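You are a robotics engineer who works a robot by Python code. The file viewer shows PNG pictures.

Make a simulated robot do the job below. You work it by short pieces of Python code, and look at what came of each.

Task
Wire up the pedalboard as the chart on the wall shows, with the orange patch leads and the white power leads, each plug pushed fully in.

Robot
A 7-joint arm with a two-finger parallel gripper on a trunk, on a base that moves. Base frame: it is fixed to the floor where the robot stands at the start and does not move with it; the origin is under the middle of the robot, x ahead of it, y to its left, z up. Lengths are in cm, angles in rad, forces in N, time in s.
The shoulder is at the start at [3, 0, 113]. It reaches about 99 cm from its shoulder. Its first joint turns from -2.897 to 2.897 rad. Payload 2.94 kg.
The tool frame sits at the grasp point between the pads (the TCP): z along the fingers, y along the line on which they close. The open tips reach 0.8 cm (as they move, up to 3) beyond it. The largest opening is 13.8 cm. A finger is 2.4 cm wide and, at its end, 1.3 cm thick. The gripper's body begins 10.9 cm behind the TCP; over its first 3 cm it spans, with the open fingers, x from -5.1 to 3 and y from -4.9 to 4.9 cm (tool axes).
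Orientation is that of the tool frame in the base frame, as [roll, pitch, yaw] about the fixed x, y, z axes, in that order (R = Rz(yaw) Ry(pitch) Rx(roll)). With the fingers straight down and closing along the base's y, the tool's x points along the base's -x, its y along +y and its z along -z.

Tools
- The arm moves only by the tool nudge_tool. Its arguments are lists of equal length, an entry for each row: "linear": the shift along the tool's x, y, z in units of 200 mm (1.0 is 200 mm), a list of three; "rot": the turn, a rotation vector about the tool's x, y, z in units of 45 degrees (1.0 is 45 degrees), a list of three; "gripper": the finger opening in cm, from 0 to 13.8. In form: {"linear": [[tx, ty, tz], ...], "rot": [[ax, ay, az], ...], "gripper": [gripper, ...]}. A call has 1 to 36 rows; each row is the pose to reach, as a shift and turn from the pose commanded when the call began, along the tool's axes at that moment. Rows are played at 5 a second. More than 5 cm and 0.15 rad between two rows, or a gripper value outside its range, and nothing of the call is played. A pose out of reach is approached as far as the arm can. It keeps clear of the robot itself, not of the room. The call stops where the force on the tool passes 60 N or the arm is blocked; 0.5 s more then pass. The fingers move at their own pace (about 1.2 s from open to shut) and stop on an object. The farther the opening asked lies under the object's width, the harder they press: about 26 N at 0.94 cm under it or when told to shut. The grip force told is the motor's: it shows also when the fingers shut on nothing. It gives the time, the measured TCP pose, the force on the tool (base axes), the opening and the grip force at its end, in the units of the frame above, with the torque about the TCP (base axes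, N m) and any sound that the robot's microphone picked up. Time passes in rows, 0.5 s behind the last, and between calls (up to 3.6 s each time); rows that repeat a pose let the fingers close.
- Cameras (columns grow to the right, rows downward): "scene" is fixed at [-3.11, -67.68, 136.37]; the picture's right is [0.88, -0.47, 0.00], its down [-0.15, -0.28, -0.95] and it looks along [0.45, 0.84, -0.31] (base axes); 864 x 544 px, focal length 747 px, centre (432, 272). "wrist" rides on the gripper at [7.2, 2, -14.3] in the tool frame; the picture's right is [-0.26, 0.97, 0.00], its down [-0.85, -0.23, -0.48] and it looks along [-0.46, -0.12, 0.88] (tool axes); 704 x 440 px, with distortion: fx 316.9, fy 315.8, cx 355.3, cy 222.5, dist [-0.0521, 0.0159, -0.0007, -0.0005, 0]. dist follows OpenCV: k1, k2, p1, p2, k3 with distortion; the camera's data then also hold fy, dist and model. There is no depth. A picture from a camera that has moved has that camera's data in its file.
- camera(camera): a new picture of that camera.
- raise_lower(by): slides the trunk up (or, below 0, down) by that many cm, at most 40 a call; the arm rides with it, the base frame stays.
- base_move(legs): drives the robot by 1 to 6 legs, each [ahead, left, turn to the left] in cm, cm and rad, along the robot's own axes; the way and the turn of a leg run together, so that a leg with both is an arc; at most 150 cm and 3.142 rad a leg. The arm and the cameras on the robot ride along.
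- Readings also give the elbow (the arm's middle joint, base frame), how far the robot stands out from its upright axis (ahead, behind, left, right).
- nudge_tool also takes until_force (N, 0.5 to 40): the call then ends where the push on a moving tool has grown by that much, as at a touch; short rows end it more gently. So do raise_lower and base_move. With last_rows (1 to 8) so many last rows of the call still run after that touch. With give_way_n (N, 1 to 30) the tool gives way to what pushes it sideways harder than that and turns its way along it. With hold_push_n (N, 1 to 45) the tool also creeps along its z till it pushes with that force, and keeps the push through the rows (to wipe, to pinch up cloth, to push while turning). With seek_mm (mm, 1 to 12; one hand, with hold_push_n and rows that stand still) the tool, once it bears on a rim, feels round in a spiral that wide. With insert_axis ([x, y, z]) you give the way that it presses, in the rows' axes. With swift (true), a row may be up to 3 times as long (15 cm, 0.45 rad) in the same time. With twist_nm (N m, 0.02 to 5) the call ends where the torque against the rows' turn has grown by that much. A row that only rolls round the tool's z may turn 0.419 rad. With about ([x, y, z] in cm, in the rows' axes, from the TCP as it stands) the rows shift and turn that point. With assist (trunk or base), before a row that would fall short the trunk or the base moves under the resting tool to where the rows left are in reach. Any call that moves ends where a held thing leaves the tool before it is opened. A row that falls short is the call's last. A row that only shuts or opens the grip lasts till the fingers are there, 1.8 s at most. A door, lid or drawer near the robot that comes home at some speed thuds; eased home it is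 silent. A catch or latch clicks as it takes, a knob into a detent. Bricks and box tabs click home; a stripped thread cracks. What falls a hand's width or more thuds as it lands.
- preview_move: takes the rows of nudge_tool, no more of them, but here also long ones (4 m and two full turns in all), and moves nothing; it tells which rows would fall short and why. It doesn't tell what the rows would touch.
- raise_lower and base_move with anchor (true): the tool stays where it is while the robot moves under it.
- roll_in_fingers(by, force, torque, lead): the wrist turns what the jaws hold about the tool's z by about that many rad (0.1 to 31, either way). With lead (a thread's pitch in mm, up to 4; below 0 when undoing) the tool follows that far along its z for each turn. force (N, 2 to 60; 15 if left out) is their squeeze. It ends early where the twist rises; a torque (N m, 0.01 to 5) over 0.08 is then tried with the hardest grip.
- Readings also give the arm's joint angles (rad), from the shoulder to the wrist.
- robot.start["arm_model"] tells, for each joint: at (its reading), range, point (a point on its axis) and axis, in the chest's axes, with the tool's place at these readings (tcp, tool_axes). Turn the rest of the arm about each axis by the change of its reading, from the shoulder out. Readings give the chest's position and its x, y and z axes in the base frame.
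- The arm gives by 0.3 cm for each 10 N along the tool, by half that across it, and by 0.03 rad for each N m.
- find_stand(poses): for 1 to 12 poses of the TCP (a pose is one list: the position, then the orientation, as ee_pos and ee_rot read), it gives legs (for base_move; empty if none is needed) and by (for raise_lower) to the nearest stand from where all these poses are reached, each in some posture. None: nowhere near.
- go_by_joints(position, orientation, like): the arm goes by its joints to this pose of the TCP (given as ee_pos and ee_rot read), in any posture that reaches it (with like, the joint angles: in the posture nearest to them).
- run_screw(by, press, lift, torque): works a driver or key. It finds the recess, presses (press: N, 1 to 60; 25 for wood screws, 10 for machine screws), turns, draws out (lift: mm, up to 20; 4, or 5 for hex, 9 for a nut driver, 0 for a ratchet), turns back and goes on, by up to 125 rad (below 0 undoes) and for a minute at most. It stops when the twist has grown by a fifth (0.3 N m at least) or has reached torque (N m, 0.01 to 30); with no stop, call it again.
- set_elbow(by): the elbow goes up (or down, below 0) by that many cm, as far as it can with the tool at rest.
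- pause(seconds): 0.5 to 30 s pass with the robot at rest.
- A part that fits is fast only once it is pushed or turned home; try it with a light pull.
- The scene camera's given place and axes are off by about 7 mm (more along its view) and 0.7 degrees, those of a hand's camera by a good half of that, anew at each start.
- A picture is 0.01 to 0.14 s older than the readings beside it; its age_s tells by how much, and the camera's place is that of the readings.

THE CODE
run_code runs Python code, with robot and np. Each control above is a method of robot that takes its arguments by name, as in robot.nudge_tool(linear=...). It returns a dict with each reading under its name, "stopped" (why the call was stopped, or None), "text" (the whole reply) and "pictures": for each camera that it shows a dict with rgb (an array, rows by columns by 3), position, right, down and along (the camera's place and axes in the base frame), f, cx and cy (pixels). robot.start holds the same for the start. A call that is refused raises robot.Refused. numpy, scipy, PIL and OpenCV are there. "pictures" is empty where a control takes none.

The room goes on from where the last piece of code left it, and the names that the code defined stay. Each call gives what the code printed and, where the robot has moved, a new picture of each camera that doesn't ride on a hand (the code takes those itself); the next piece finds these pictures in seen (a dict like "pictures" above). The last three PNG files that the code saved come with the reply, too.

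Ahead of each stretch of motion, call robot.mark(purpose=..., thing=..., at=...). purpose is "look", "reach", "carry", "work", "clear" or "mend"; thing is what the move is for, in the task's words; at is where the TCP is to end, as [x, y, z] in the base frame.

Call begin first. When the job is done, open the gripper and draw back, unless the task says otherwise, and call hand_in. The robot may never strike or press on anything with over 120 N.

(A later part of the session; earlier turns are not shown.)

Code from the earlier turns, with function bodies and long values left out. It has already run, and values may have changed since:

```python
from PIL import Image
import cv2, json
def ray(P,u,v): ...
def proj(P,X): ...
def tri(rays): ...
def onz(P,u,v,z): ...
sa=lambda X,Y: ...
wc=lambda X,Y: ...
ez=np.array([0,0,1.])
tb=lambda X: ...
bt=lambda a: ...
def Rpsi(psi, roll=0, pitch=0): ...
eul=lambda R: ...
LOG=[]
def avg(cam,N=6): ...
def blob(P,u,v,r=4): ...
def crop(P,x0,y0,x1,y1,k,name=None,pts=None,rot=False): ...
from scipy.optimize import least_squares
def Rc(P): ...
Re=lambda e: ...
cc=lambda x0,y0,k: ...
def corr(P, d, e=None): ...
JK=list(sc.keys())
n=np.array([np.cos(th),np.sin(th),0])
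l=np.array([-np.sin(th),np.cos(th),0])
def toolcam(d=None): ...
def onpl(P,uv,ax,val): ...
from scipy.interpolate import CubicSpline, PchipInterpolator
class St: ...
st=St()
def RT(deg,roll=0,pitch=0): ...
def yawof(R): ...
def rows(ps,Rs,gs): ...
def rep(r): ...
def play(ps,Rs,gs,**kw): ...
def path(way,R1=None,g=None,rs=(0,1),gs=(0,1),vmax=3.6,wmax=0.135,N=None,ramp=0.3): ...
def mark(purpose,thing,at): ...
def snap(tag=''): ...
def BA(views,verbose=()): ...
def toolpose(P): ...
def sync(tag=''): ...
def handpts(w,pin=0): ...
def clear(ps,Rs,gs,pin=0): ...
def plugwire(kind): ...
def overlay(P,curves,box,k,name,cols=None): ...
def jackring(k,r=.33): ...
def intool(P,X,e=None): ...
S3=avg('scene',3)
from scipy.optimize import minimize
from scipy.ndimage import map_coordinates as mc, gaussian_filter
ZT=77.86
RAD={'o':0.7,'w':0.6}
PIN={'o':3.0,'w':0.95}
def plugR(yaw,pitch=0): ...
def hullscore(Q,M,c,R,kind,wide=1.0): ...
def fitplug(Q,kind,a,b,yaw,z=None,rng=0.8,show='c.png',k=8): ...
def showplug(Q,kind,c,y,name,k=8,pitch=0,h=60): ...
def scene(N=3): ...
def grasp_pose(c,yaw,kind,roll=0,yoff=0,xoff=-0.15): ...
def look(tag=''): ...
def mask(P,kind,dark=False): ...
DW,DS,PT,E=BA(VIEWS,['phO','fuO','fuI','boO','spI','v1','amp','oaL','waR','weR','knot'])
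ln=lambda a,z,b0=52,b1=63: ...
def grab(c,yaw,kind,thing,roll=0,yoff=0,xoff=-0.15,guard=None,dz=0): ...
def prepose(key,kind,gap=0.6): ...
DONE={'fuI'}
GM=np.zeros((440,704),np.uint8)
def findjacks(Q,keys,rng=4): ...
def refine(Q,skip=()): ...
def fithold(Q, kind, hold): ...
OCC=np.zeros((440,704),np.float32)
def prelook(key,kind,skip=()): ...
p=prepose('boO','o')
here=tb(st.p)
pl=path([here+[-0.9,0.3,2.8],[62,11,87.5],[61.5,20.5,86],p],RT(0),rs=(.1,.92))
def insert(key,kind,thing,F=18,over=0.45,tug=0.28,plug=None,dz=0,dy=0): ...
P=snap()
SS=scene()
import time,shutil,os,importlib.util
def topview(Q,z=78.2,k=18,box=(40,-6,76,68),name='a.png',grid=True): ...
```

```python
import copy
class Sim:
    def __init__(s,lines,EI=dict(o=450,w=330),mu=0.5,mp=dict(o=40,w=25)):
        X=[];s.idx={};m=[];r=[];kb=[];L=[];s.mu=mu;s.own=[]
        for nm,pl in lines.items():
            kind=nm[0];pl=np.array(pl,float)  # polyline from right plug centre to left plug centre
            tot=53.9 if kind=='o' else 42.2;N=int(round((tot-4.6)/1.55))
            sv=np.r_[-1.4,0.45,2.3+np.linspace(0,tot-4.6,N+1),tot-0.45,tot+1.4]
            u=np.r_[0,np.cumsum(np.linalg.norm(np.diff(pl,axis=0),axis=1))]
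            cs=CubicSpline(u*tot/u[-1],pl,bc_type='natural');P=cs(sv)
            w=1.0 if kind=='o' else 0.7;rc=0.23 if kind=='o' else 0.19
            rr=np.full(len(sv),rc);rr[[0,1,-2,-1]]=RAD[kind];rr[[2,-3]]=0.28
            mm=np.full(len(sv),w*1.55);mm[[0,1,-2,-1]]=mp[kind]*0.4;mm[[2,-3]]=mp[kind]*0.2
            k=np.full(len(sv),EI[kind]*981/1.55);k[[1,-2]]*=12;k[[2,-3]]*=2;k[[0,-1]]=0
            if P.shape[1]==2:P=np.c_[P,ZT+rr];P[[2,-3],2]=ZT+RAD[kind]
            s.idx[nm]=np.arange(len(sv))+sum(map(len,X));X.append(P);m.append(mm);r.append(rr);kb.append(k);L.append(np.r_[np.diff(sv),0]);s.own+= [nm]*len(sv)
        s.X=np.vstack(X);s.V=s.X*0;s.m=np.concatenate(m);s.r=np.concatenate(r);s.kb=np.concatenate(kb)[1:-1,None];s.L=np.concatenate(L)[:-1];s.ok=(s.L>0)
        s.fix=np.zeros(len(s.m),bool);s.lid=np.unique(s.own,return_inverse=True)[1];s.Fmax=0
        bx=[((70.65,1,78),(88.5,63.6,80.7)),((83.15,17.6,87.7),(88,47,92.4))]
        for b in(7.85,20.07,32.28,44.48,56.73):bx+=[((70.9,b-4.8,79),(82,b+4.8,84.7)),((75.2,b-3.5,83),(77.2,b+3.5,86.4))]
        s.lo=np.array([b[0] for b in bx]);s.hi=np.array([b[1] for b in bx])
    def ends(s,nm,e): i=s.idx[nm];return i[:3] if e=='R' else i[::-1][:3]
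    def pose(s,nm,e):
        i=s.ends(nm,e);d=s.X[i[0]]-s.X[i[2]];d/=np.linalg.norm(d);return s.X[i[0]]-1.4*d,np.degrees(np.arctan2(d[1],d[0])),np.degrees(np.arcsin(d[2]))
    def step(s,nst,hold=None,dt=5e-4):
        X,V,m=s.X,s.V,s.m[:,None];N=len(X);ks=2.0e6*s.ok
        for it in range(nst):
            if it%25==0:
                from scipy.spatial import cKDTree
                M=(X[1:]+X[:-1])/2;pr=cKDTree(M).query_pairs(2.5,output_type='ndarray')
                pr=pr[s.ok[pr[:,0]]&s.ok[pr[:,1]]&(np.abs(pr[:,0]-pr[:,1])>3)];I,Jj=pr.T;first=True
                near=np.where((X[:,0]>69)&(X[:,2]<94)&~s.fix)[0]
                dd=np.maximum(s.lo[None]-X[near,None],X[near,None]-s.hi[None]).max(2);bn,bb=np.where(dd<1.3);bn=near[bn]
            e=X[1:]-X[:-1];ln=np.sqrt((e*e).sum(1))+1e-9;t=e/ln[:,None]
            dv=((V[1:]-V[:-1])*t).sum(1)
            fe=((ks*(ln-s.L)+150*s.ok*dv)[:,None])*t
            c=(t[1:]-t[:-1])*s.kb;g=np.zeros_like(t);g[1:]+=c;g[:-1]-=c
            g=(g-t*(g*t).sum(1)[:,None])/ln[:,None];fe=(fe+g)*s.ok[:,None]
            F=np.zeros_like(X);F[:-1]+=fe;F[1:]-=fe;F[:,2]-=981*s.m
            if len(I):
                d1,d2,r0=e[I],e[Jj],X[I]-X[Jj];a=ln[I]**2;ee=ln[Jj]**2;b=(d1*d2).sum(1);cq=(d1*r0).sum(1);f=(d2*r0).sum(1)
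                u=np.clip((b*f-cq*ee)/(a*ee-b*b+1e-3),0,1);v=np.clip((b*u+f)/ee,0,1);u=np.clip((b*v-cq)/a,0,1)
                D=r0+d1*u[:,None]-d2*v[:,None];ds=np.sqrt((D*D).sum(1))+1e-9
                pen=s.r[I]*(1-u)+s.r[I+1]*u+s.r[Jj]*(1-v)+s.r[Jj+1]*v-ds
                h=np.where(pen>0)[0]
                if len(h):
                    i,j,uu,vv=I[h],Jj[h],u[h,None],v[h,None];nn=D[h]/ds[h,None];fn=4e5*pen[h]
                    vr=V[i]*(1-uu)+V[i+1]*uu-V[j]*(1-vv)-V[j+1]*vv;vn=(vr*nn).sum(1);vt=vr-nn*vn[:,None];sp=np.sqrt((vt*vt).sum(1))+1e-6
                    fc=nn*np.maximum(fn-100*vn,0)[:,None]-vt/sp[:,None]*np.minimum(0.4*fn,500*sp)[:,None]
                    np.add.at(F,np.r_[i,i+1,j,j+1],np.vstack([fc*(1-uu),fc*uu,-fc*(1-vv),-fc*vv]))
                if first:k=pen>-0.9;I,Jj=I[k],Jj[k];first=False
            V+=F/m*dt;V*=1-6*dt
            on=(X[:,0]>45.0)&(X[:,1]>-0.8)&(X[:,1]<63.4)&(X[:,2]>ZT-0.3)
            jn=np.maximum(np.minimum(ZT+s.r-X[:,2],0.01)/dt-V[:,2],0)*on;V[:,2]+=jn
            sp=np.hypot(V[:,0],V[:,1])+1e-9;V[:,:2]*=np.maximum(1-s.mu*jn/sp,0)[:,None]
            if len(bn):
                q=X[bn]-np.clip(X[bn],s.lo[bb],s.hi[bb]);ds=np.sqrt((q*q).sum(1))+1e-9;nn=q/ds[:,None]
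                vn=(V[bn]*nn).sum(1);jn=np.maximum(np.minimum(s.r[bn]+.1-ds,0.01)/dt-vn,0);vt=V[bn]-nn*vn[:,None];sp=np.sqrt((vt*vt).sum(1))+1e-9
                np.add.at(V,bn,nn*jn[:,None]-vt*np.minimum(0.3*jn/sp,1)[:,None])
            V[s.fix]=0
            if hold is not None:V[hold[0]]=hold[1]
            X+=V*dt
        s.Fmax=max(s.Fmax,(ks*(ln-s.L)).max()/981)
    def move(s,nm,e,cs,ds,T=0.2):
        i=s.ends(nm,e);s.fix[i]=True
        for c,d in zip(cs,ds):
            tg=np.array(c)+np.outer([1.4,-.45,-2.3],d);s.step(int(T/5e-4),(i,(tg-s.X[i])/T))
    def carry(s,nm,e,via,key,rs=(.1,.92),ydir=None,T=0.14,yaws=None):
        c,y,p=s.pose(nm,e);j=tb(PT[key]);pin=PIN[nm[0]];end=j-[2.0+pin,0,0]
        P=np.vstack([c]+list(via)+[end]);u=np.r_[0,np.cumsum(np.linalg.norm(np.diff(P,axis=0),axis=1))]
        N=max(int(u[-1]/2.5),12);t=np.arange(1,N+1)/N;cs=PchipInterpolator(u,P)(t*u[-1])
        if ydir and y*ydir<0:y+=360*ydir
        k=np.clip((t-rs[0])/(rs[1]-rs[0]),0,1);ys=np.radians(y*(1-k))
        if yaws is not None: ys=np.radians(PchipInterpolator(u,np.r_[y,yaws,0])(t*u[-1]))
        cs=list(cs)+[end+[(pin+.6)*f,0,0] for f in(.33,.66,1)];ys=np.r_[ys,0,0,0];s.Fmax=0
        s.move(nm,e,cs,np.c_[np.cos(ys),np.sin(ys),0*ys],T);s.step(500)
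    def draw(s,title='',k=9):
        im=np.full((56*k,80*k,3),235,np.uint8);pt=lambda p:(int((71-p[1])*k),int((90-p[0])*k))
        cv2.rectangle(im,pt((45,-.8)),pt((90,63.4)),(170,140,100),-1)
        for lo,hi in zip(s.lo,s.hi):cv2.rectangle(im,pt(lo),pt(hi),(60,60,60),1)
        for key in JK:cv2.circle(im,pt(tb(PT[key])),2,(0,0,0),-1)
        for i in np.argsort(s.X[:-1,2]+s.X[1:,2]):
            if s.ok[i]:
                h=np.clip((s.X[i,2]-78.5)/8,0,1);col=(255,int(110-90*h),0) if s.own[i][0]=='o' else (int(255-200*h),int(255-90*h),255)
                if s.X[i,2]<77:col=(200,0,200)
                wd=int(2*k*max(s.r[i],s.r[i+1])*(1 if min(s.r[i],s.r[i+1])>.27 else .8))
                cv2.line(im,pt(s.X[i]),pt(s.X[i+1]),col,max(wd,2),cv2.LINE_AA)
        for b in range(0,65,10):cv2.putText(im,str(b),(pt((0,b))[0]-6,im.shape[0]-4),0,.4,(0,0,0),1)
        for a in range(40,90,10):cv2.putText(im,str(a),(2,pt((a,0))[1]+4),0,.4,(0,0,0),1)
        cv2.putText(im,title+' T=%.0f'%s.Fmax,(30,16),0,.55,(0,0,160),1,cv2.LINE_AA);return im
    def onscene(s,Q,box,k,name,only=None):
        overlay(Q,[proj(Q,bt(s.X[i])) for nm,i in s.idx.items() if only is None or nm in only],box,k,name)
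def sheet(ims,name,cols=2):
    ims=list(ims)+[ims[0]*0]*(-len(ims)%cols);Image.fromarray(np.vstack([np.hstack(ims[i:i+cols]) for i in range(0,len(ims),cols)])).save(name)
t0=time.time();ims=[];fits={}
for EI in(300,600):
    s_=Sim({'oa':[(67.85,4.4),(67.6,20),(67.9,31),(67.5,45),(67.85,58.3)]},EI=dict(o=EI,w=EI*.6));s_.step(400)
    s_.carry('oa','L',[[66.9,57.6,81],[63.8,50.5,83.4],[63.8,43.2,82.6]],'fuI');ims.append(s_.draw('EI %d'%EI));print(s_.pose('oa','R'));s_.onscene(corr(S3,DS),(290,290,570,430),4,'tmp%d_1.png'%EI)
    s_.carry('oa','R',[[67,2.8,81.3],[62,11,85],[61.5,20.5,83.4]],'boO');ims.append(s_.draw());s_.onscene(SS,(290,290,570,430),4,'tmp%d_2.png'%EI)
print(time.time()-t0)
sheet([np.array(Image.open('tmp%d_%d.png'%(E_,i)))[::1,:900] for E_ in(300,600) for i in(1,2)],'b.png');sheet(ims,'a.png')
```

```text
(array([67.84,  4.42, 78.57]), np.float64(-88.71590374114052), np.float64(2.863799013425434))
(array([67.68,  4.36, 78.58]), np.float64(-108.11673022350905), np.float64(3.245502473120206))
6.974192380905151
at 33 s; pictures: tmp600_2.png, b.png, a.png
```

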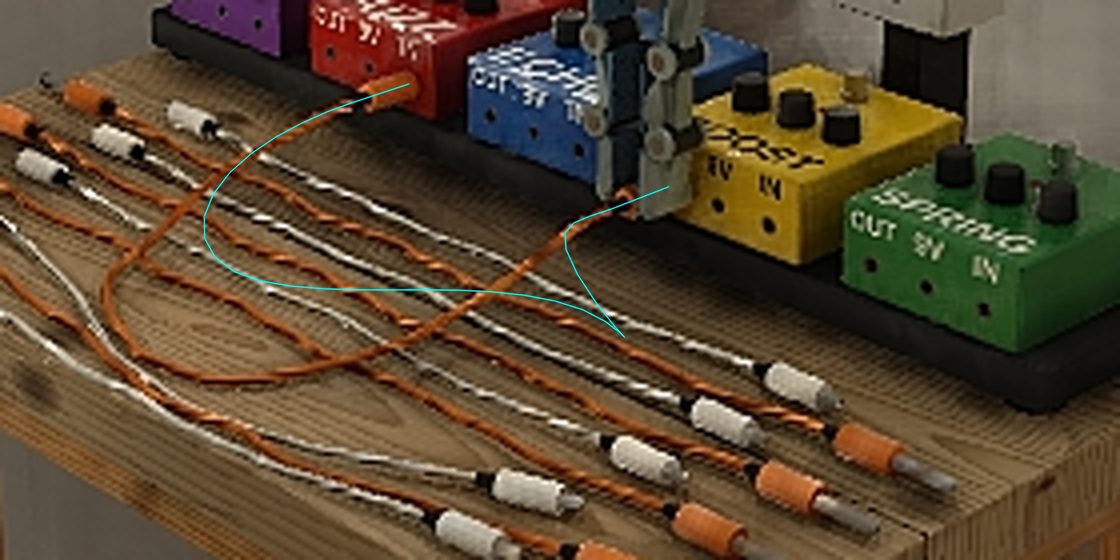

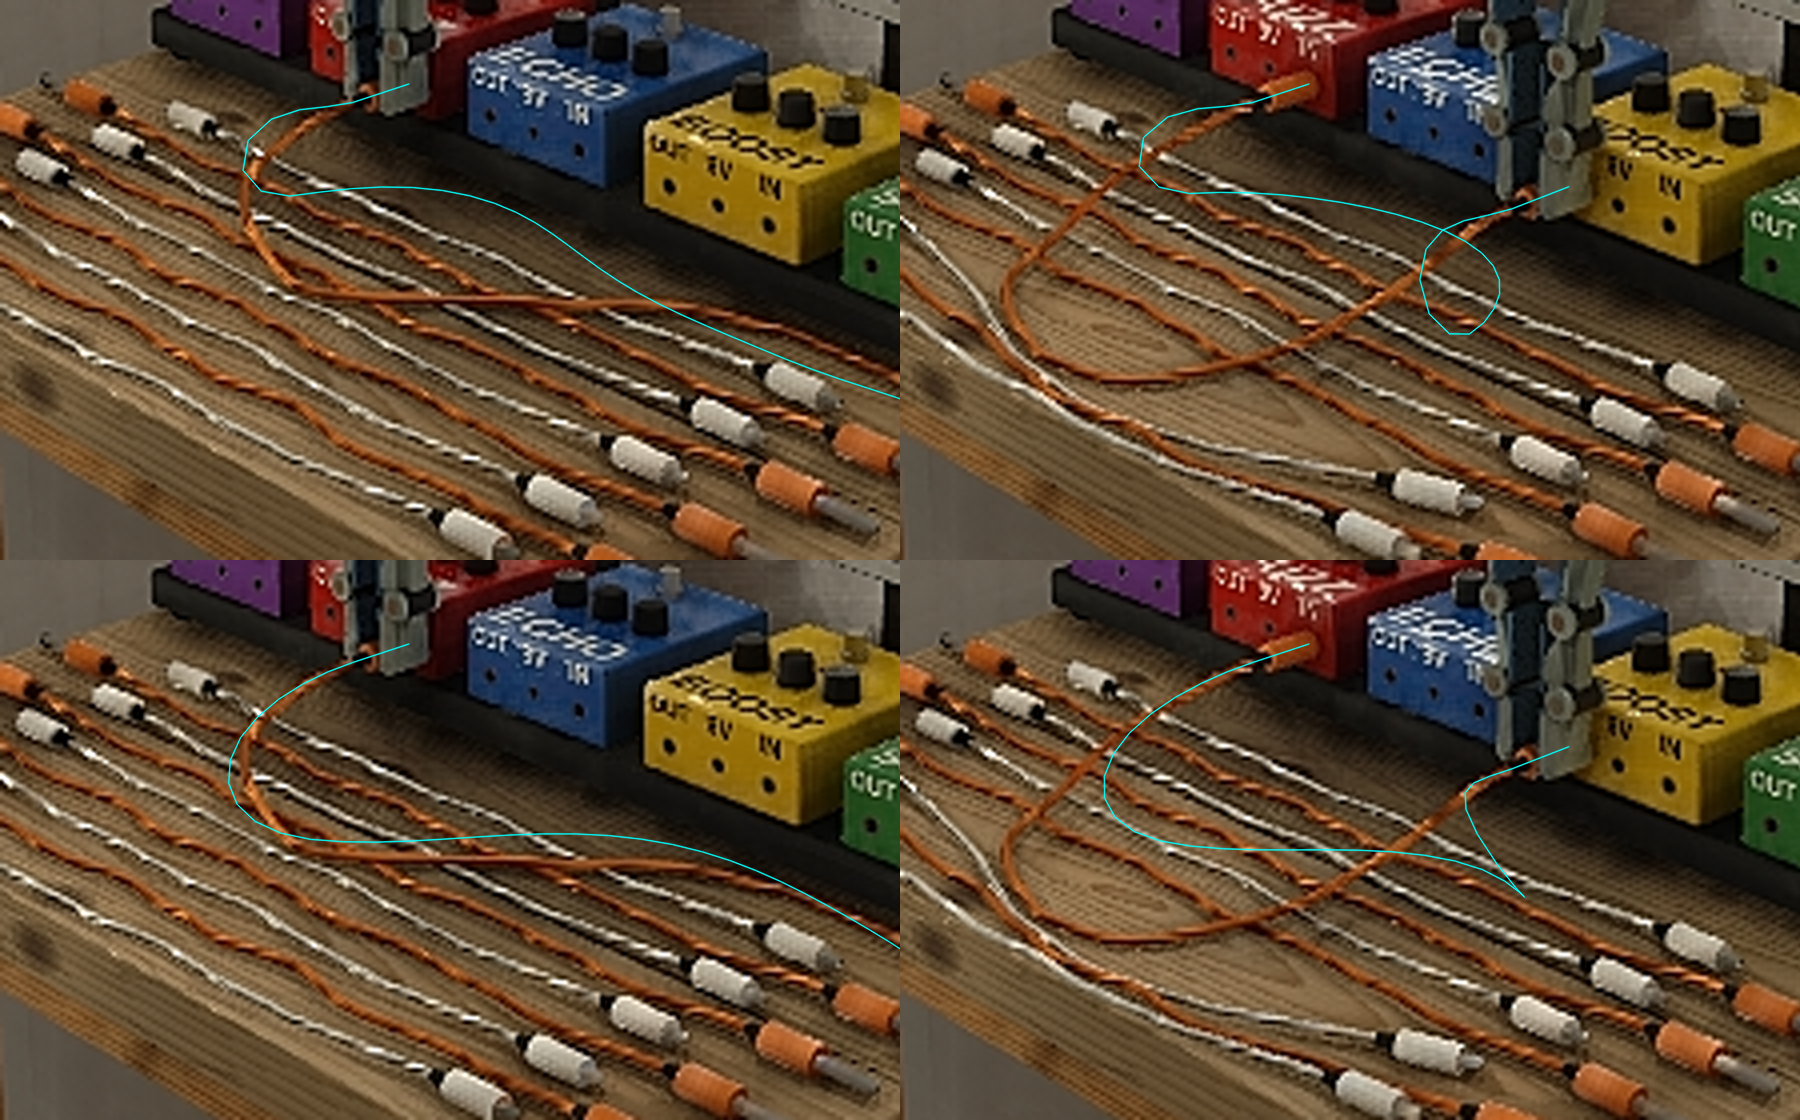

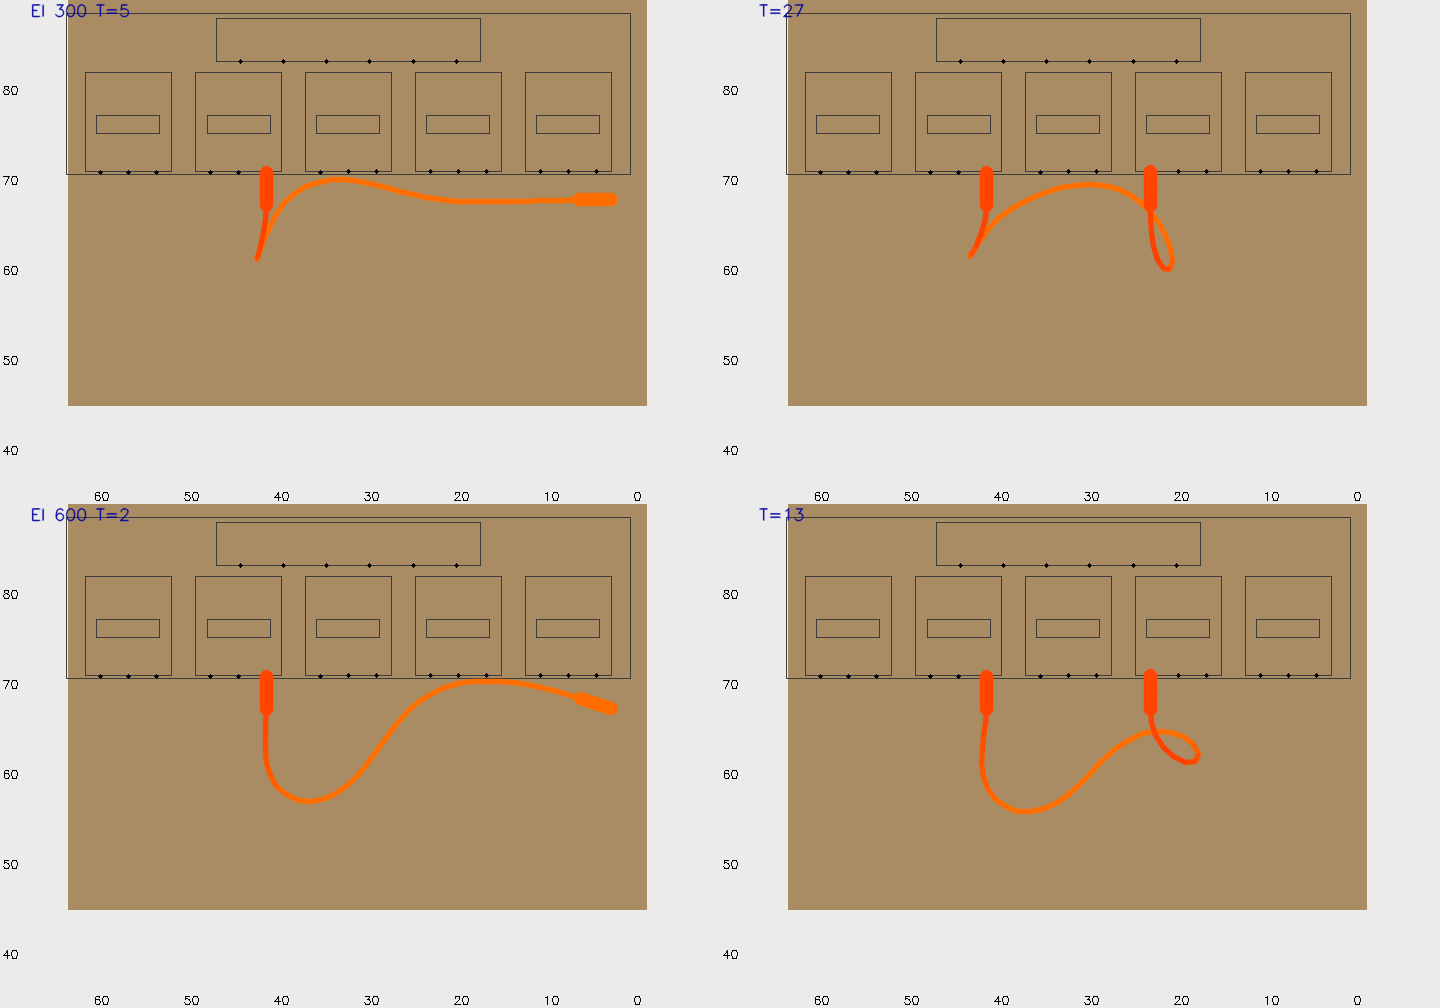

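```python
import inspect
from scipy.spatial import cKDTree
def step(s,nst,hold=None,dt=5e-4):
    X,V,m=s.X,s.V,s.m[:,None];N=len(X);ks=2.0e6*s.ok;nl=s.lid.max()+1
    if not hasattr(s,'tw'):s.tw=np.zeros(nl)
    both=np.zeros(nl);GJ=np.zeros(nl)
    for nm,i in s.idx.items():
        both[s.lid[i[0]]]=s.fix[i[0]] and s.fix[i[-1]];GJ[s.lid[i[0]]]=s.gj*s.kb[i[5],0]/len(i)
    relax=np.where(both>0,1,1-dt/s.tau);jok=(s.ok[1:]&s.ok[:-1]);le=s.lid[:-1]
    for it in range(nst):
        if it%25==0:
            M=(X[1:]+X[:-1])/2;pr=cKDTree(M).query_pairs(2.5,output_type='ndarray')
            pr=pr[s.ok[pr[:,0]]&s.ok[pr[:,1]]&(np.abs(pr[:,0]-pr[:,1])>3)];I,Jj=pr.T;first=True
            near=np.where((X[:,0]>69)&(X[:,2]<94)&~s.fix)[0]
            dd=np.maximum(s.lo[None]-X[near,None],X[near,None]-s.hi[None]).max(2);bn,bb=np.where(dd<1.3);bn=near[bn]
        e=X[1:]-X[:-1];ln=np.sqrt((e*e).sum(1))+1e-9;t=e/ln[:,None];de=V[1:]-V[:-1]
        dv=(de*t).sum(1)
        fe=((ks*(ln-s.L)+150*s.ok*dv)[:,None])*t
        c=(t[1:]-t[:-1])*s.kb;g=np.zeros_like(t);g[1:]+=c;g[:-1]-=c
        t0,t1=t[:-1],t[1:];kb=(t0[:,[1,2,0]]*t1[:,[2,0,1]]-t0[:,[2,0,1]]*t1[:,[1,2,0]])*(jok/(1.001+(t0*t1).sum(1)))[:,None]
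        gt=np.zeros_like(t);gt[1:]+=kb;gt[:-1]+=kb;gt/=ln[:,None]
        s.tw=s.tw*relax+np.bincount(le,(gt*de).sum(1),nl)*dt
        g=(g-t*(g*t).sum(1)[:,None])/ln[:,None];fe=(fe+g+gt*(GJ*s.tw)[le,None])*s.ok[:,None]
        F=np.zeros_like(X);F[:-1]+=fe;F[1:]-=fe;F[:,2]-=981*s.m
        if len(I):
            d1,d2,r0=e[I],e[Jj],X[I]-X[Jj];a=ln[I]**2;ee=ln[Jj]**2;b=(d1*d2).sum(1);cq=(d1*r0).sum(1);f=(d2*r0).sum(1)
            u=np.clip((b*f-cq*ee)/(a*ee-b*b+1e-3),0,1);v=np.clip((b*u+f)/ee,0,1);u=np.clip((b*v-cq)/a,0,1)
            D=r0+d1*u[:,None]-d2*v[:,None];ds=np.sqrt((D*D).sum(1))+1e-9
            pen=s.r[I]*(1-u)+s.r[I+1]*u+s.r[Jj]*(1-v)+s.r[Jj+1]*v-ds
            h=np.where(pen>0)[0]
            if len(h):
                i,j,uu,vv=I[h],Jj[h],u[h,None],v[h,None];nn=D[h]/ds[h,None];fn=4e5*pen[h]
                vr=V[i]*(1-uu)+V[i+1]*uu-V[j]*(1-vv)-V[j+1]*vv;vn=(vr*nn).sum(1);vt=vr-nn*vn[:,None];sp=np.sqrt((vt*vt).sum(1))+1e-6
                fc=nn*np.maximum(fn-100*vn,0)[:,None]-vt/sp[:,None]*np.minimum(0.4*fn,500*sp)[:,None]
                np.add.at(F,np.r_[i,i+1,j,j+1],np.vstack([fc*(1-uu),fc*uu,-fc*(1-vv),-fc*vv]))
            if first:k=pen>-0.9;I,Jj=I[k],Jj[k];first=False
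        V+=F/m*dt;V*=1-6*dt
        on=(X[:,0]>45.0)&(X[:,1]>-0.8)&(X[:,1]<63.4)&(X[:,2]>ZT-0.3)
        jn=np.maximum(np.minimum(ZT+s.r-X[:,2],0.01)/dt-V[:,2],0)*on;V[:,2]+=jn
        sp=np.hypot(V[:,0],V[:,1])+1e-9;V[:,:2]*=np.maximum(1-s.mu*jn/sp,0)[:,None]
        if len(bn):
            q=X[bn]-np.clip(X[bn],s.lo[bb],s.hi[bb]);ds=np.sqrt((q*q).sum(1))+1e-9;nn=q/ds[:,None]
            vn=(V[bn]*nn).sum(1);jn=np.maximum(np.minimum(s.r[bn]+.1-ds,0.01)/dt-vn,0);vt=V[bn]-nn*vn[:,None];sp=np.sqrt((vt*vt).sum(1))+1e-9
            np.add.at(V,bn,nn*jn[:,None]-vt*np.minimum(0.3*jn/sp,1)[:,None])
        V[s.fix]=0
        if hold is not None:V[hold[0]]=hold[1]
        X+=V*dt
    s.Fmax=max(s.Fmax,(ks*(ln-s.L)).max()/981)
Sim.step=step;Sim.gj=1.0;Sim.tau=1.0
ims=[]
for EI,mu,mp in((300,.35,20),(500,.5,25),(800,.5,35)):
    s_=Sim({'oa':[(67.85,4.4),(67.6,20),(67.9,31),(67.5,45),(67.85,58.3)]},EI=dict(o=EI,w=EI*.6),mu=mu,mp=dict(o=mp,w=mp*.6));s_.step(400)
    s_.carry('oa','L',[[66.9,57.6,81],[63.8,50.5,83.4],[63.8,43.2,82.6]],'fuI');print(s_.pose('oa','R'));s_.onscene(corr(S3,DS),(290,290,570,430),3,'t.png');ims.append(np.array(Image.open('t.png')))
    s_.carry('oa','R',[[67,2.8,81.3],[62,11,85],[61.5,20.5,83.4]],'boO');s_.onscene(SS,(290,290,570,430),3,'t.png');ims.append(np.array(Image.open('t.png')))
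os.remove('t.png');sheet(ims,'a.png')
```

```text
(array([67.7 ,  3.86, 78.59]), np.float64(-98.24929416836478), np.float64(4.550337091821561))
(array([67.69,  4.04, 78.59]), np.float64(-102.1387997650338), np.float64(4.164853219814017))
(array([67.65,  4.  , 78.59]), np.float64(-110.48728748093306), np.float64(3.7020362065833163))
at 33 s; pictures: a.png
```

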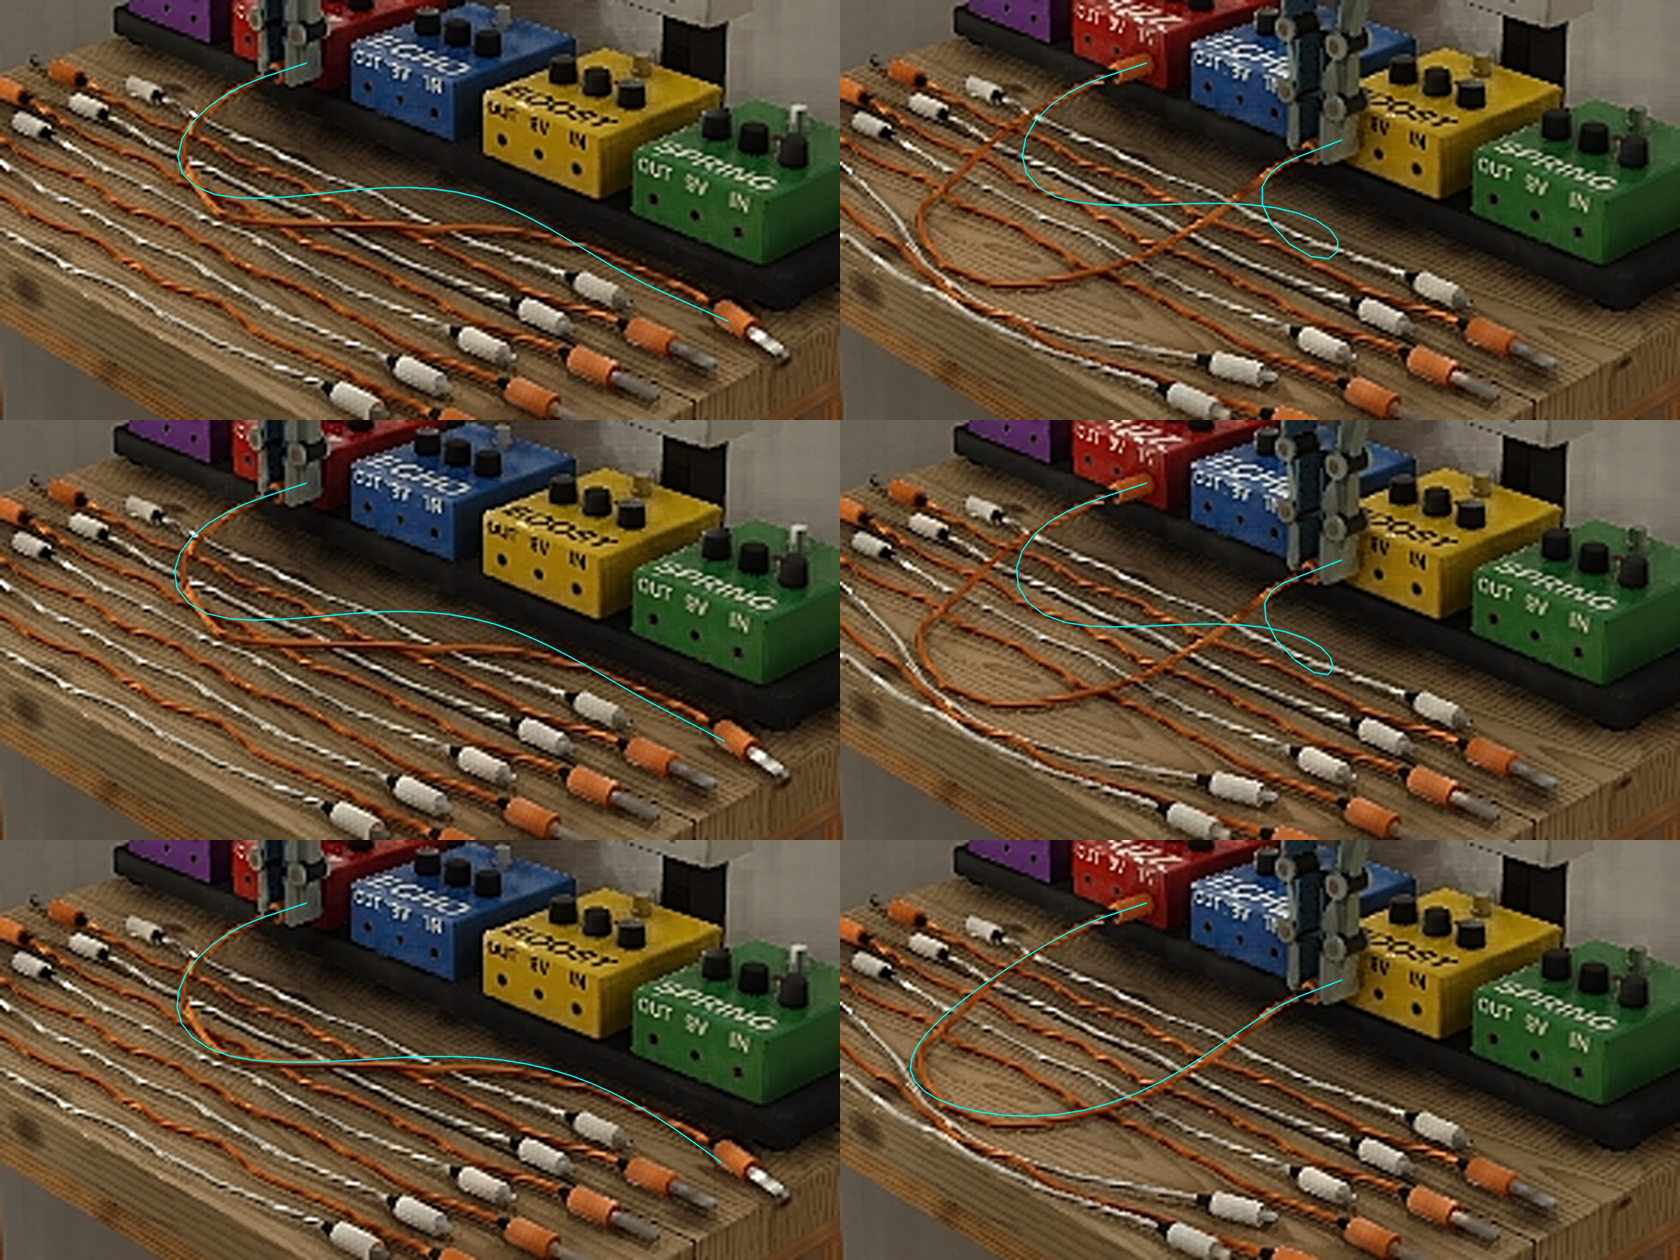

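```python
def fresh(EIw=400,mu=.45,mpo=25,mpw=13):
    L={'oa':[(67.85,4.4),(67.6,20),(67.9,31),(67.5,45),(67.85,58.3)]}
    s0=Sim(L,EI=dict(o=800,w=EIw),mu=.5,mp=dict(o=35,w=mpw));s0.step(400)
    s0.carry('oa','L',[[66.9,57.6,81],[63.8,50.5,83.4],[63.8,43.2,82.6]],'fuI');s0.carry('oa','R',[[67,2.8,81.3],[62,11,85],[61.5,20.5,83.4]],'boO')
    for nm,a in(('wa',65.47),('wb',60.8),('wc',56.1)):L[nm]=[(a,10.2),(a-.1,31),(a,52.4)]
    for nm,a in(('ob',63.15),('oc',58.45),('od',53.8)):L[nm]=[(a,4.3),(a-.2,31),(a,58.3)]
    L['wd']=[(51.3,11.3),(48.8,18),(46.9,24),(46.6,29),(48,36),(50.3,44),(51.55,52.3)]
    L['oe']=[(49.3,4.6),(47.9,13),(46.4,22),(46.05,28),(47.2,38),(48,47),(48.6,58.3)]
    L['we']=[(47.3,10.4),(46.2,18),(45.45,25),(45.35,33),(45.6,42),(45.6,52.7)]
    s_=Sim(L,EI=dict(o=800,w=EIw),mu=mu,mp=dict(o=mpo,w=mpw));i=s_.idx['oa'];s_.X[i]=s0.X;s_.fix[i]=s0.fix;s_.X[i[3:-3],2]+=.15;s_.step(600);return s_
def block(s,nm,c,yaw,w=2.0,zlo=None):
    # other cables inside the fingers' way down onto pose (c,yaw)
    d=np.array([np.cos(np.radians(yaw)),np.sin(np.radians(yaw)),0]);y=np.array([-d[1],d[0],0]);out={}
    for o,i in s.idx.items():
        P=s.X[i];P=np.vstack([P[:-1]+(P[1:]-P[:-1])*f for f in(0,.25,.5,.75)]);rr=np.tile(s.r[i][:-1],4);q=P-c;h=q[:,2]
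        hit=(np.abs(q@d+.2)<np.where(h>2.2,1.5,1.2)+rr)&(np.abs(q@y)<w/2+np.where(h>2.2,2.1,1.3)+rr)&(h+rr>-0.3)
        if o==nm:hit&=np.linalg.norm(q,axis=1)>3.2
        if hit.any():out[o]=(round(float((q@y)[hit].mean()),1),round(float(h[hit].max()),1))
    return out
def do(s,nm,e,via,key,ims,**kw):
    c,y,p=s.pose(nm,e);b1=block(s,nm,c,y);j=tb(PT[key]);b2=block(s,nm,j-[1.4,0,0],0,1.4);b3=block(s,nm,j-[2+PIN[nm[0]],0,0],0,1.4)
    s.carry(nm,e,via,key,**kw);o='R' if e=='L' else 'L';c2,y2,p2=s.pose(nm,o)
    print(nm,e,'from',c,'yaw %.0f pitch %.0f'%(y,p),b1,'->',key,b3,b2,'| other',c2,'yaw %.0f'%y2);ims.append(s.draw('%s %s>%s'%(nm,e,key),k=7))
BASE=fresh();t0=time.time()
s_=copy.deepcopy(BASE);ims=[s_.draw('now',k=7)]
do(s_,'we','L',[[46.5,52,82],[53,42,87],[62,33,85]],'ec9',ims)
c=s_.pose('we','R')[0];do(s_,'we','R',[c+[.5,.5,3.5],[60,18,92],[74,28,91]],'v4',ims)
c=s_.pose('wd','R')[0];do(s_,'wd','R',[c+[.5,.5,3.5],[54,28,90],[62,43,86]],'fu9',ims)
c=s_.pose('wd','L')[0];do(s_,'wd','L',[c+[.5,0,3.5],[62,54,92],[74,46,91]],'v1',ims)
SA=copy.deepcopy(s_);print(time.time()-t0);sheet(ims,'a.png',3);s_.onscene(SS,(210,230,600,470),4,'b.png',['we','wd','oa'])
```

```text
we L from [45.64 52.56 78.5 ] yaw 89 pitch 5 {'oe': (-2.5, -0.3)} -> ec9 {} {} | other [47.08  7.41 78.49] yaw -78
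we R from [47.08  7.41 78.49] yaw -78 pitch 4 {'oe': (1.6, -0.0)} -> v4 {} {} | other [69.5  32.28 82.06] yaw -0
wd R from [51.11 11.24 78.49] yaw -69 pitch 4 {'od': (2.5, -0.3)} -> fu9 {} {} | other [52.25 54.14 78.49] yaw 59
wd L from [52.25 54.14 78.49] yaw 59 pitch 4 {'od': (-1.8, -0.2)} -> v1 {} {} | other [69.47 44.49 82.06] yaw -0
22.466991424560547
at 33 s; pictures: a.png, b.png
```

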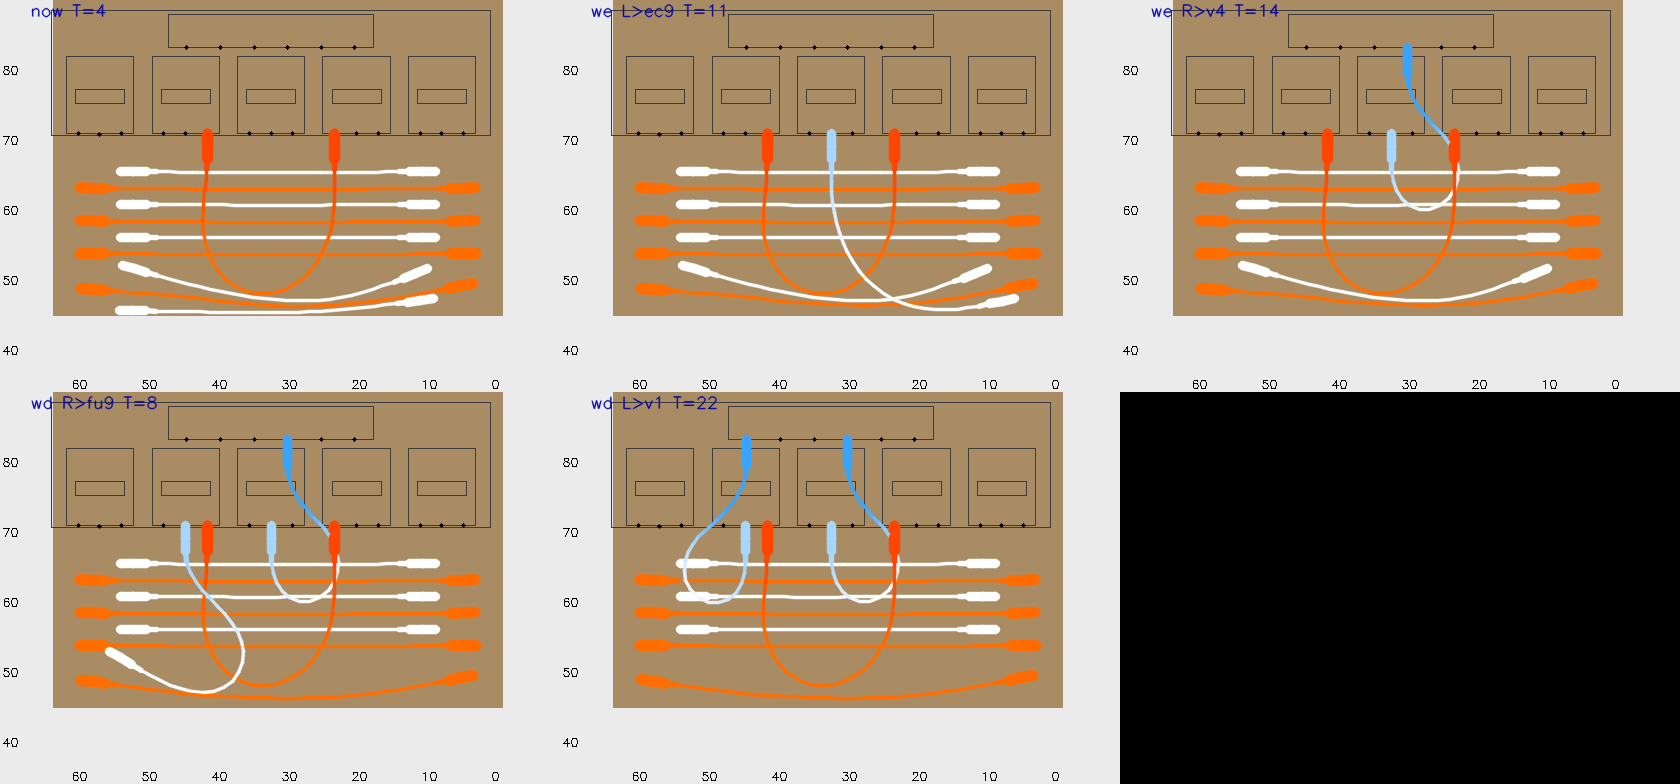

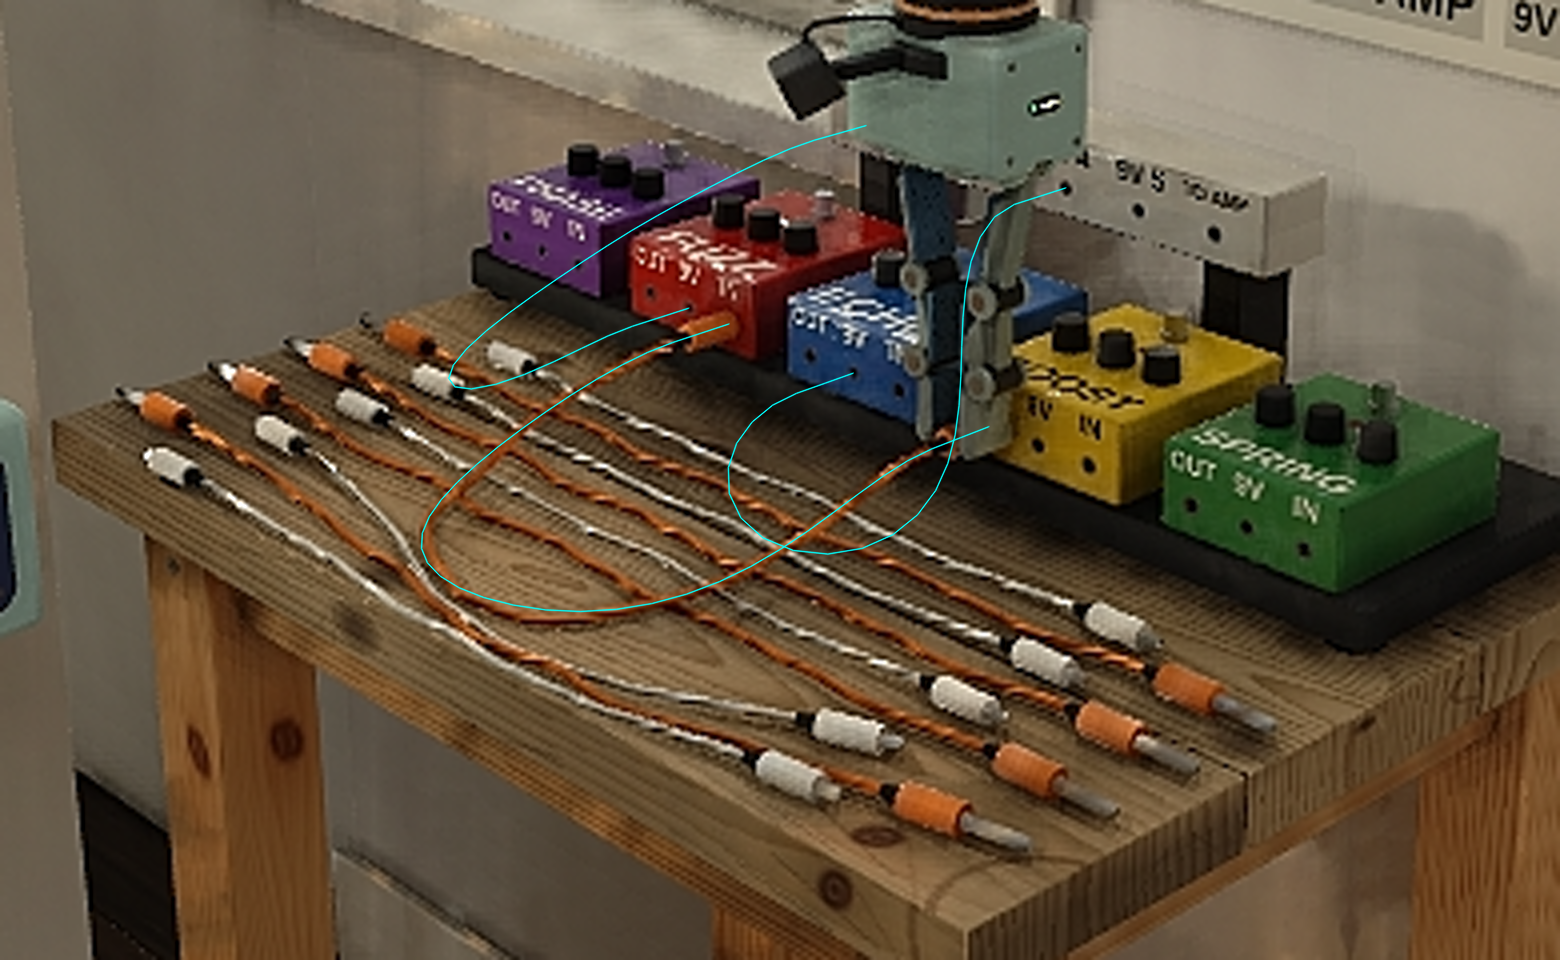

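```python
s_=copy.deepcopy(BASE);ims=[]
def up(s,nm,e,h=3.5):return s.pose(nm,e)[0]+[0,0,h]
do(s_,'we','L',[[46.5,52,82],[53,42,87],[62,33,85]],'ec9',[]);do(s_,'we','R',[up(s_,'we','R'),[60,18,92],[74,28,91]],'v4',[]);B1=copy.deepcopy(s_)
do(s_,'oc','L',[up(s_,'oc','L'),[59,46,88],[62,37,86]],'ecO',ims)
do(s_,'od','R',[up(s_,'od','R'),[56,18,88],[62,28,87]],'ecI',ims)
do(s_,'oc','R',[up(s_,'oc','R'),[62,5,84]],'spI',ims)
do(s_,'od','L',[up(s_,'od','L'),[62,59,84]],'phO',ims)
s_.onscene(SS,(210,230,600,470),4,'b.png',['we','oc','od','oa'])
s_=copy.deepcopy(BASE)
do(s_,'ob','L',[up(s_,'ob','L'),[62,46,88],[63,37,86]],'ecO',ims)
do(s_,'ob','R',[up(s_,'ob','R'),[62,5,84]],'spI',ims)
sheet(ims,'a.png',3)
```

```text
we L from [45.64 52.56 78.5 ] yaw 89 pitch 5 {'oe': (-2.5, -0.3)} -> ec9 {} {} | other [47.08  7.41 78.49] yaw -78
we R from [47.08  7.41 78.49] yaw -78 pitch 4 {'oe': (1.6, -0.0)} -> v4 {} {} | other [69.5  32.28 82.06] yaw -0
oc L from [58.45 58.19 78.59] yaw 89 pitch 4 {} -> ecO {} {} | other [58.28  3.35 78.59] yaw -104
od R from [53.8   4.38 78.59] yaw -89 pitch 4 {} -> ecI {} {} | other [53.9  59.23 78.59] yaw 81
oc R from [58.29  3.35 78.59] yaw -103 pitch 4 {} -> spI {} {} | other [69.49 35.36 82.06] yaw 0
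od L from [53.92 59.23 78.59] yaw 79 pitch 4 {} -> phO {} {} | other [69.52 29.17 82.06] yaw 0
ob L from [63.15 58.19 78.58] yaw 89 pitch 3 {} -> ecO {} {} | other [63.06  3.36 78.59] yaw -94
ob R from [63.06  3.36 78.59] yaw -94 pitch 4 {} -> spI {} {} | other [69.49 35.36 82.06] yaw -0
at 33 s; pictures: b.png, a.png
```

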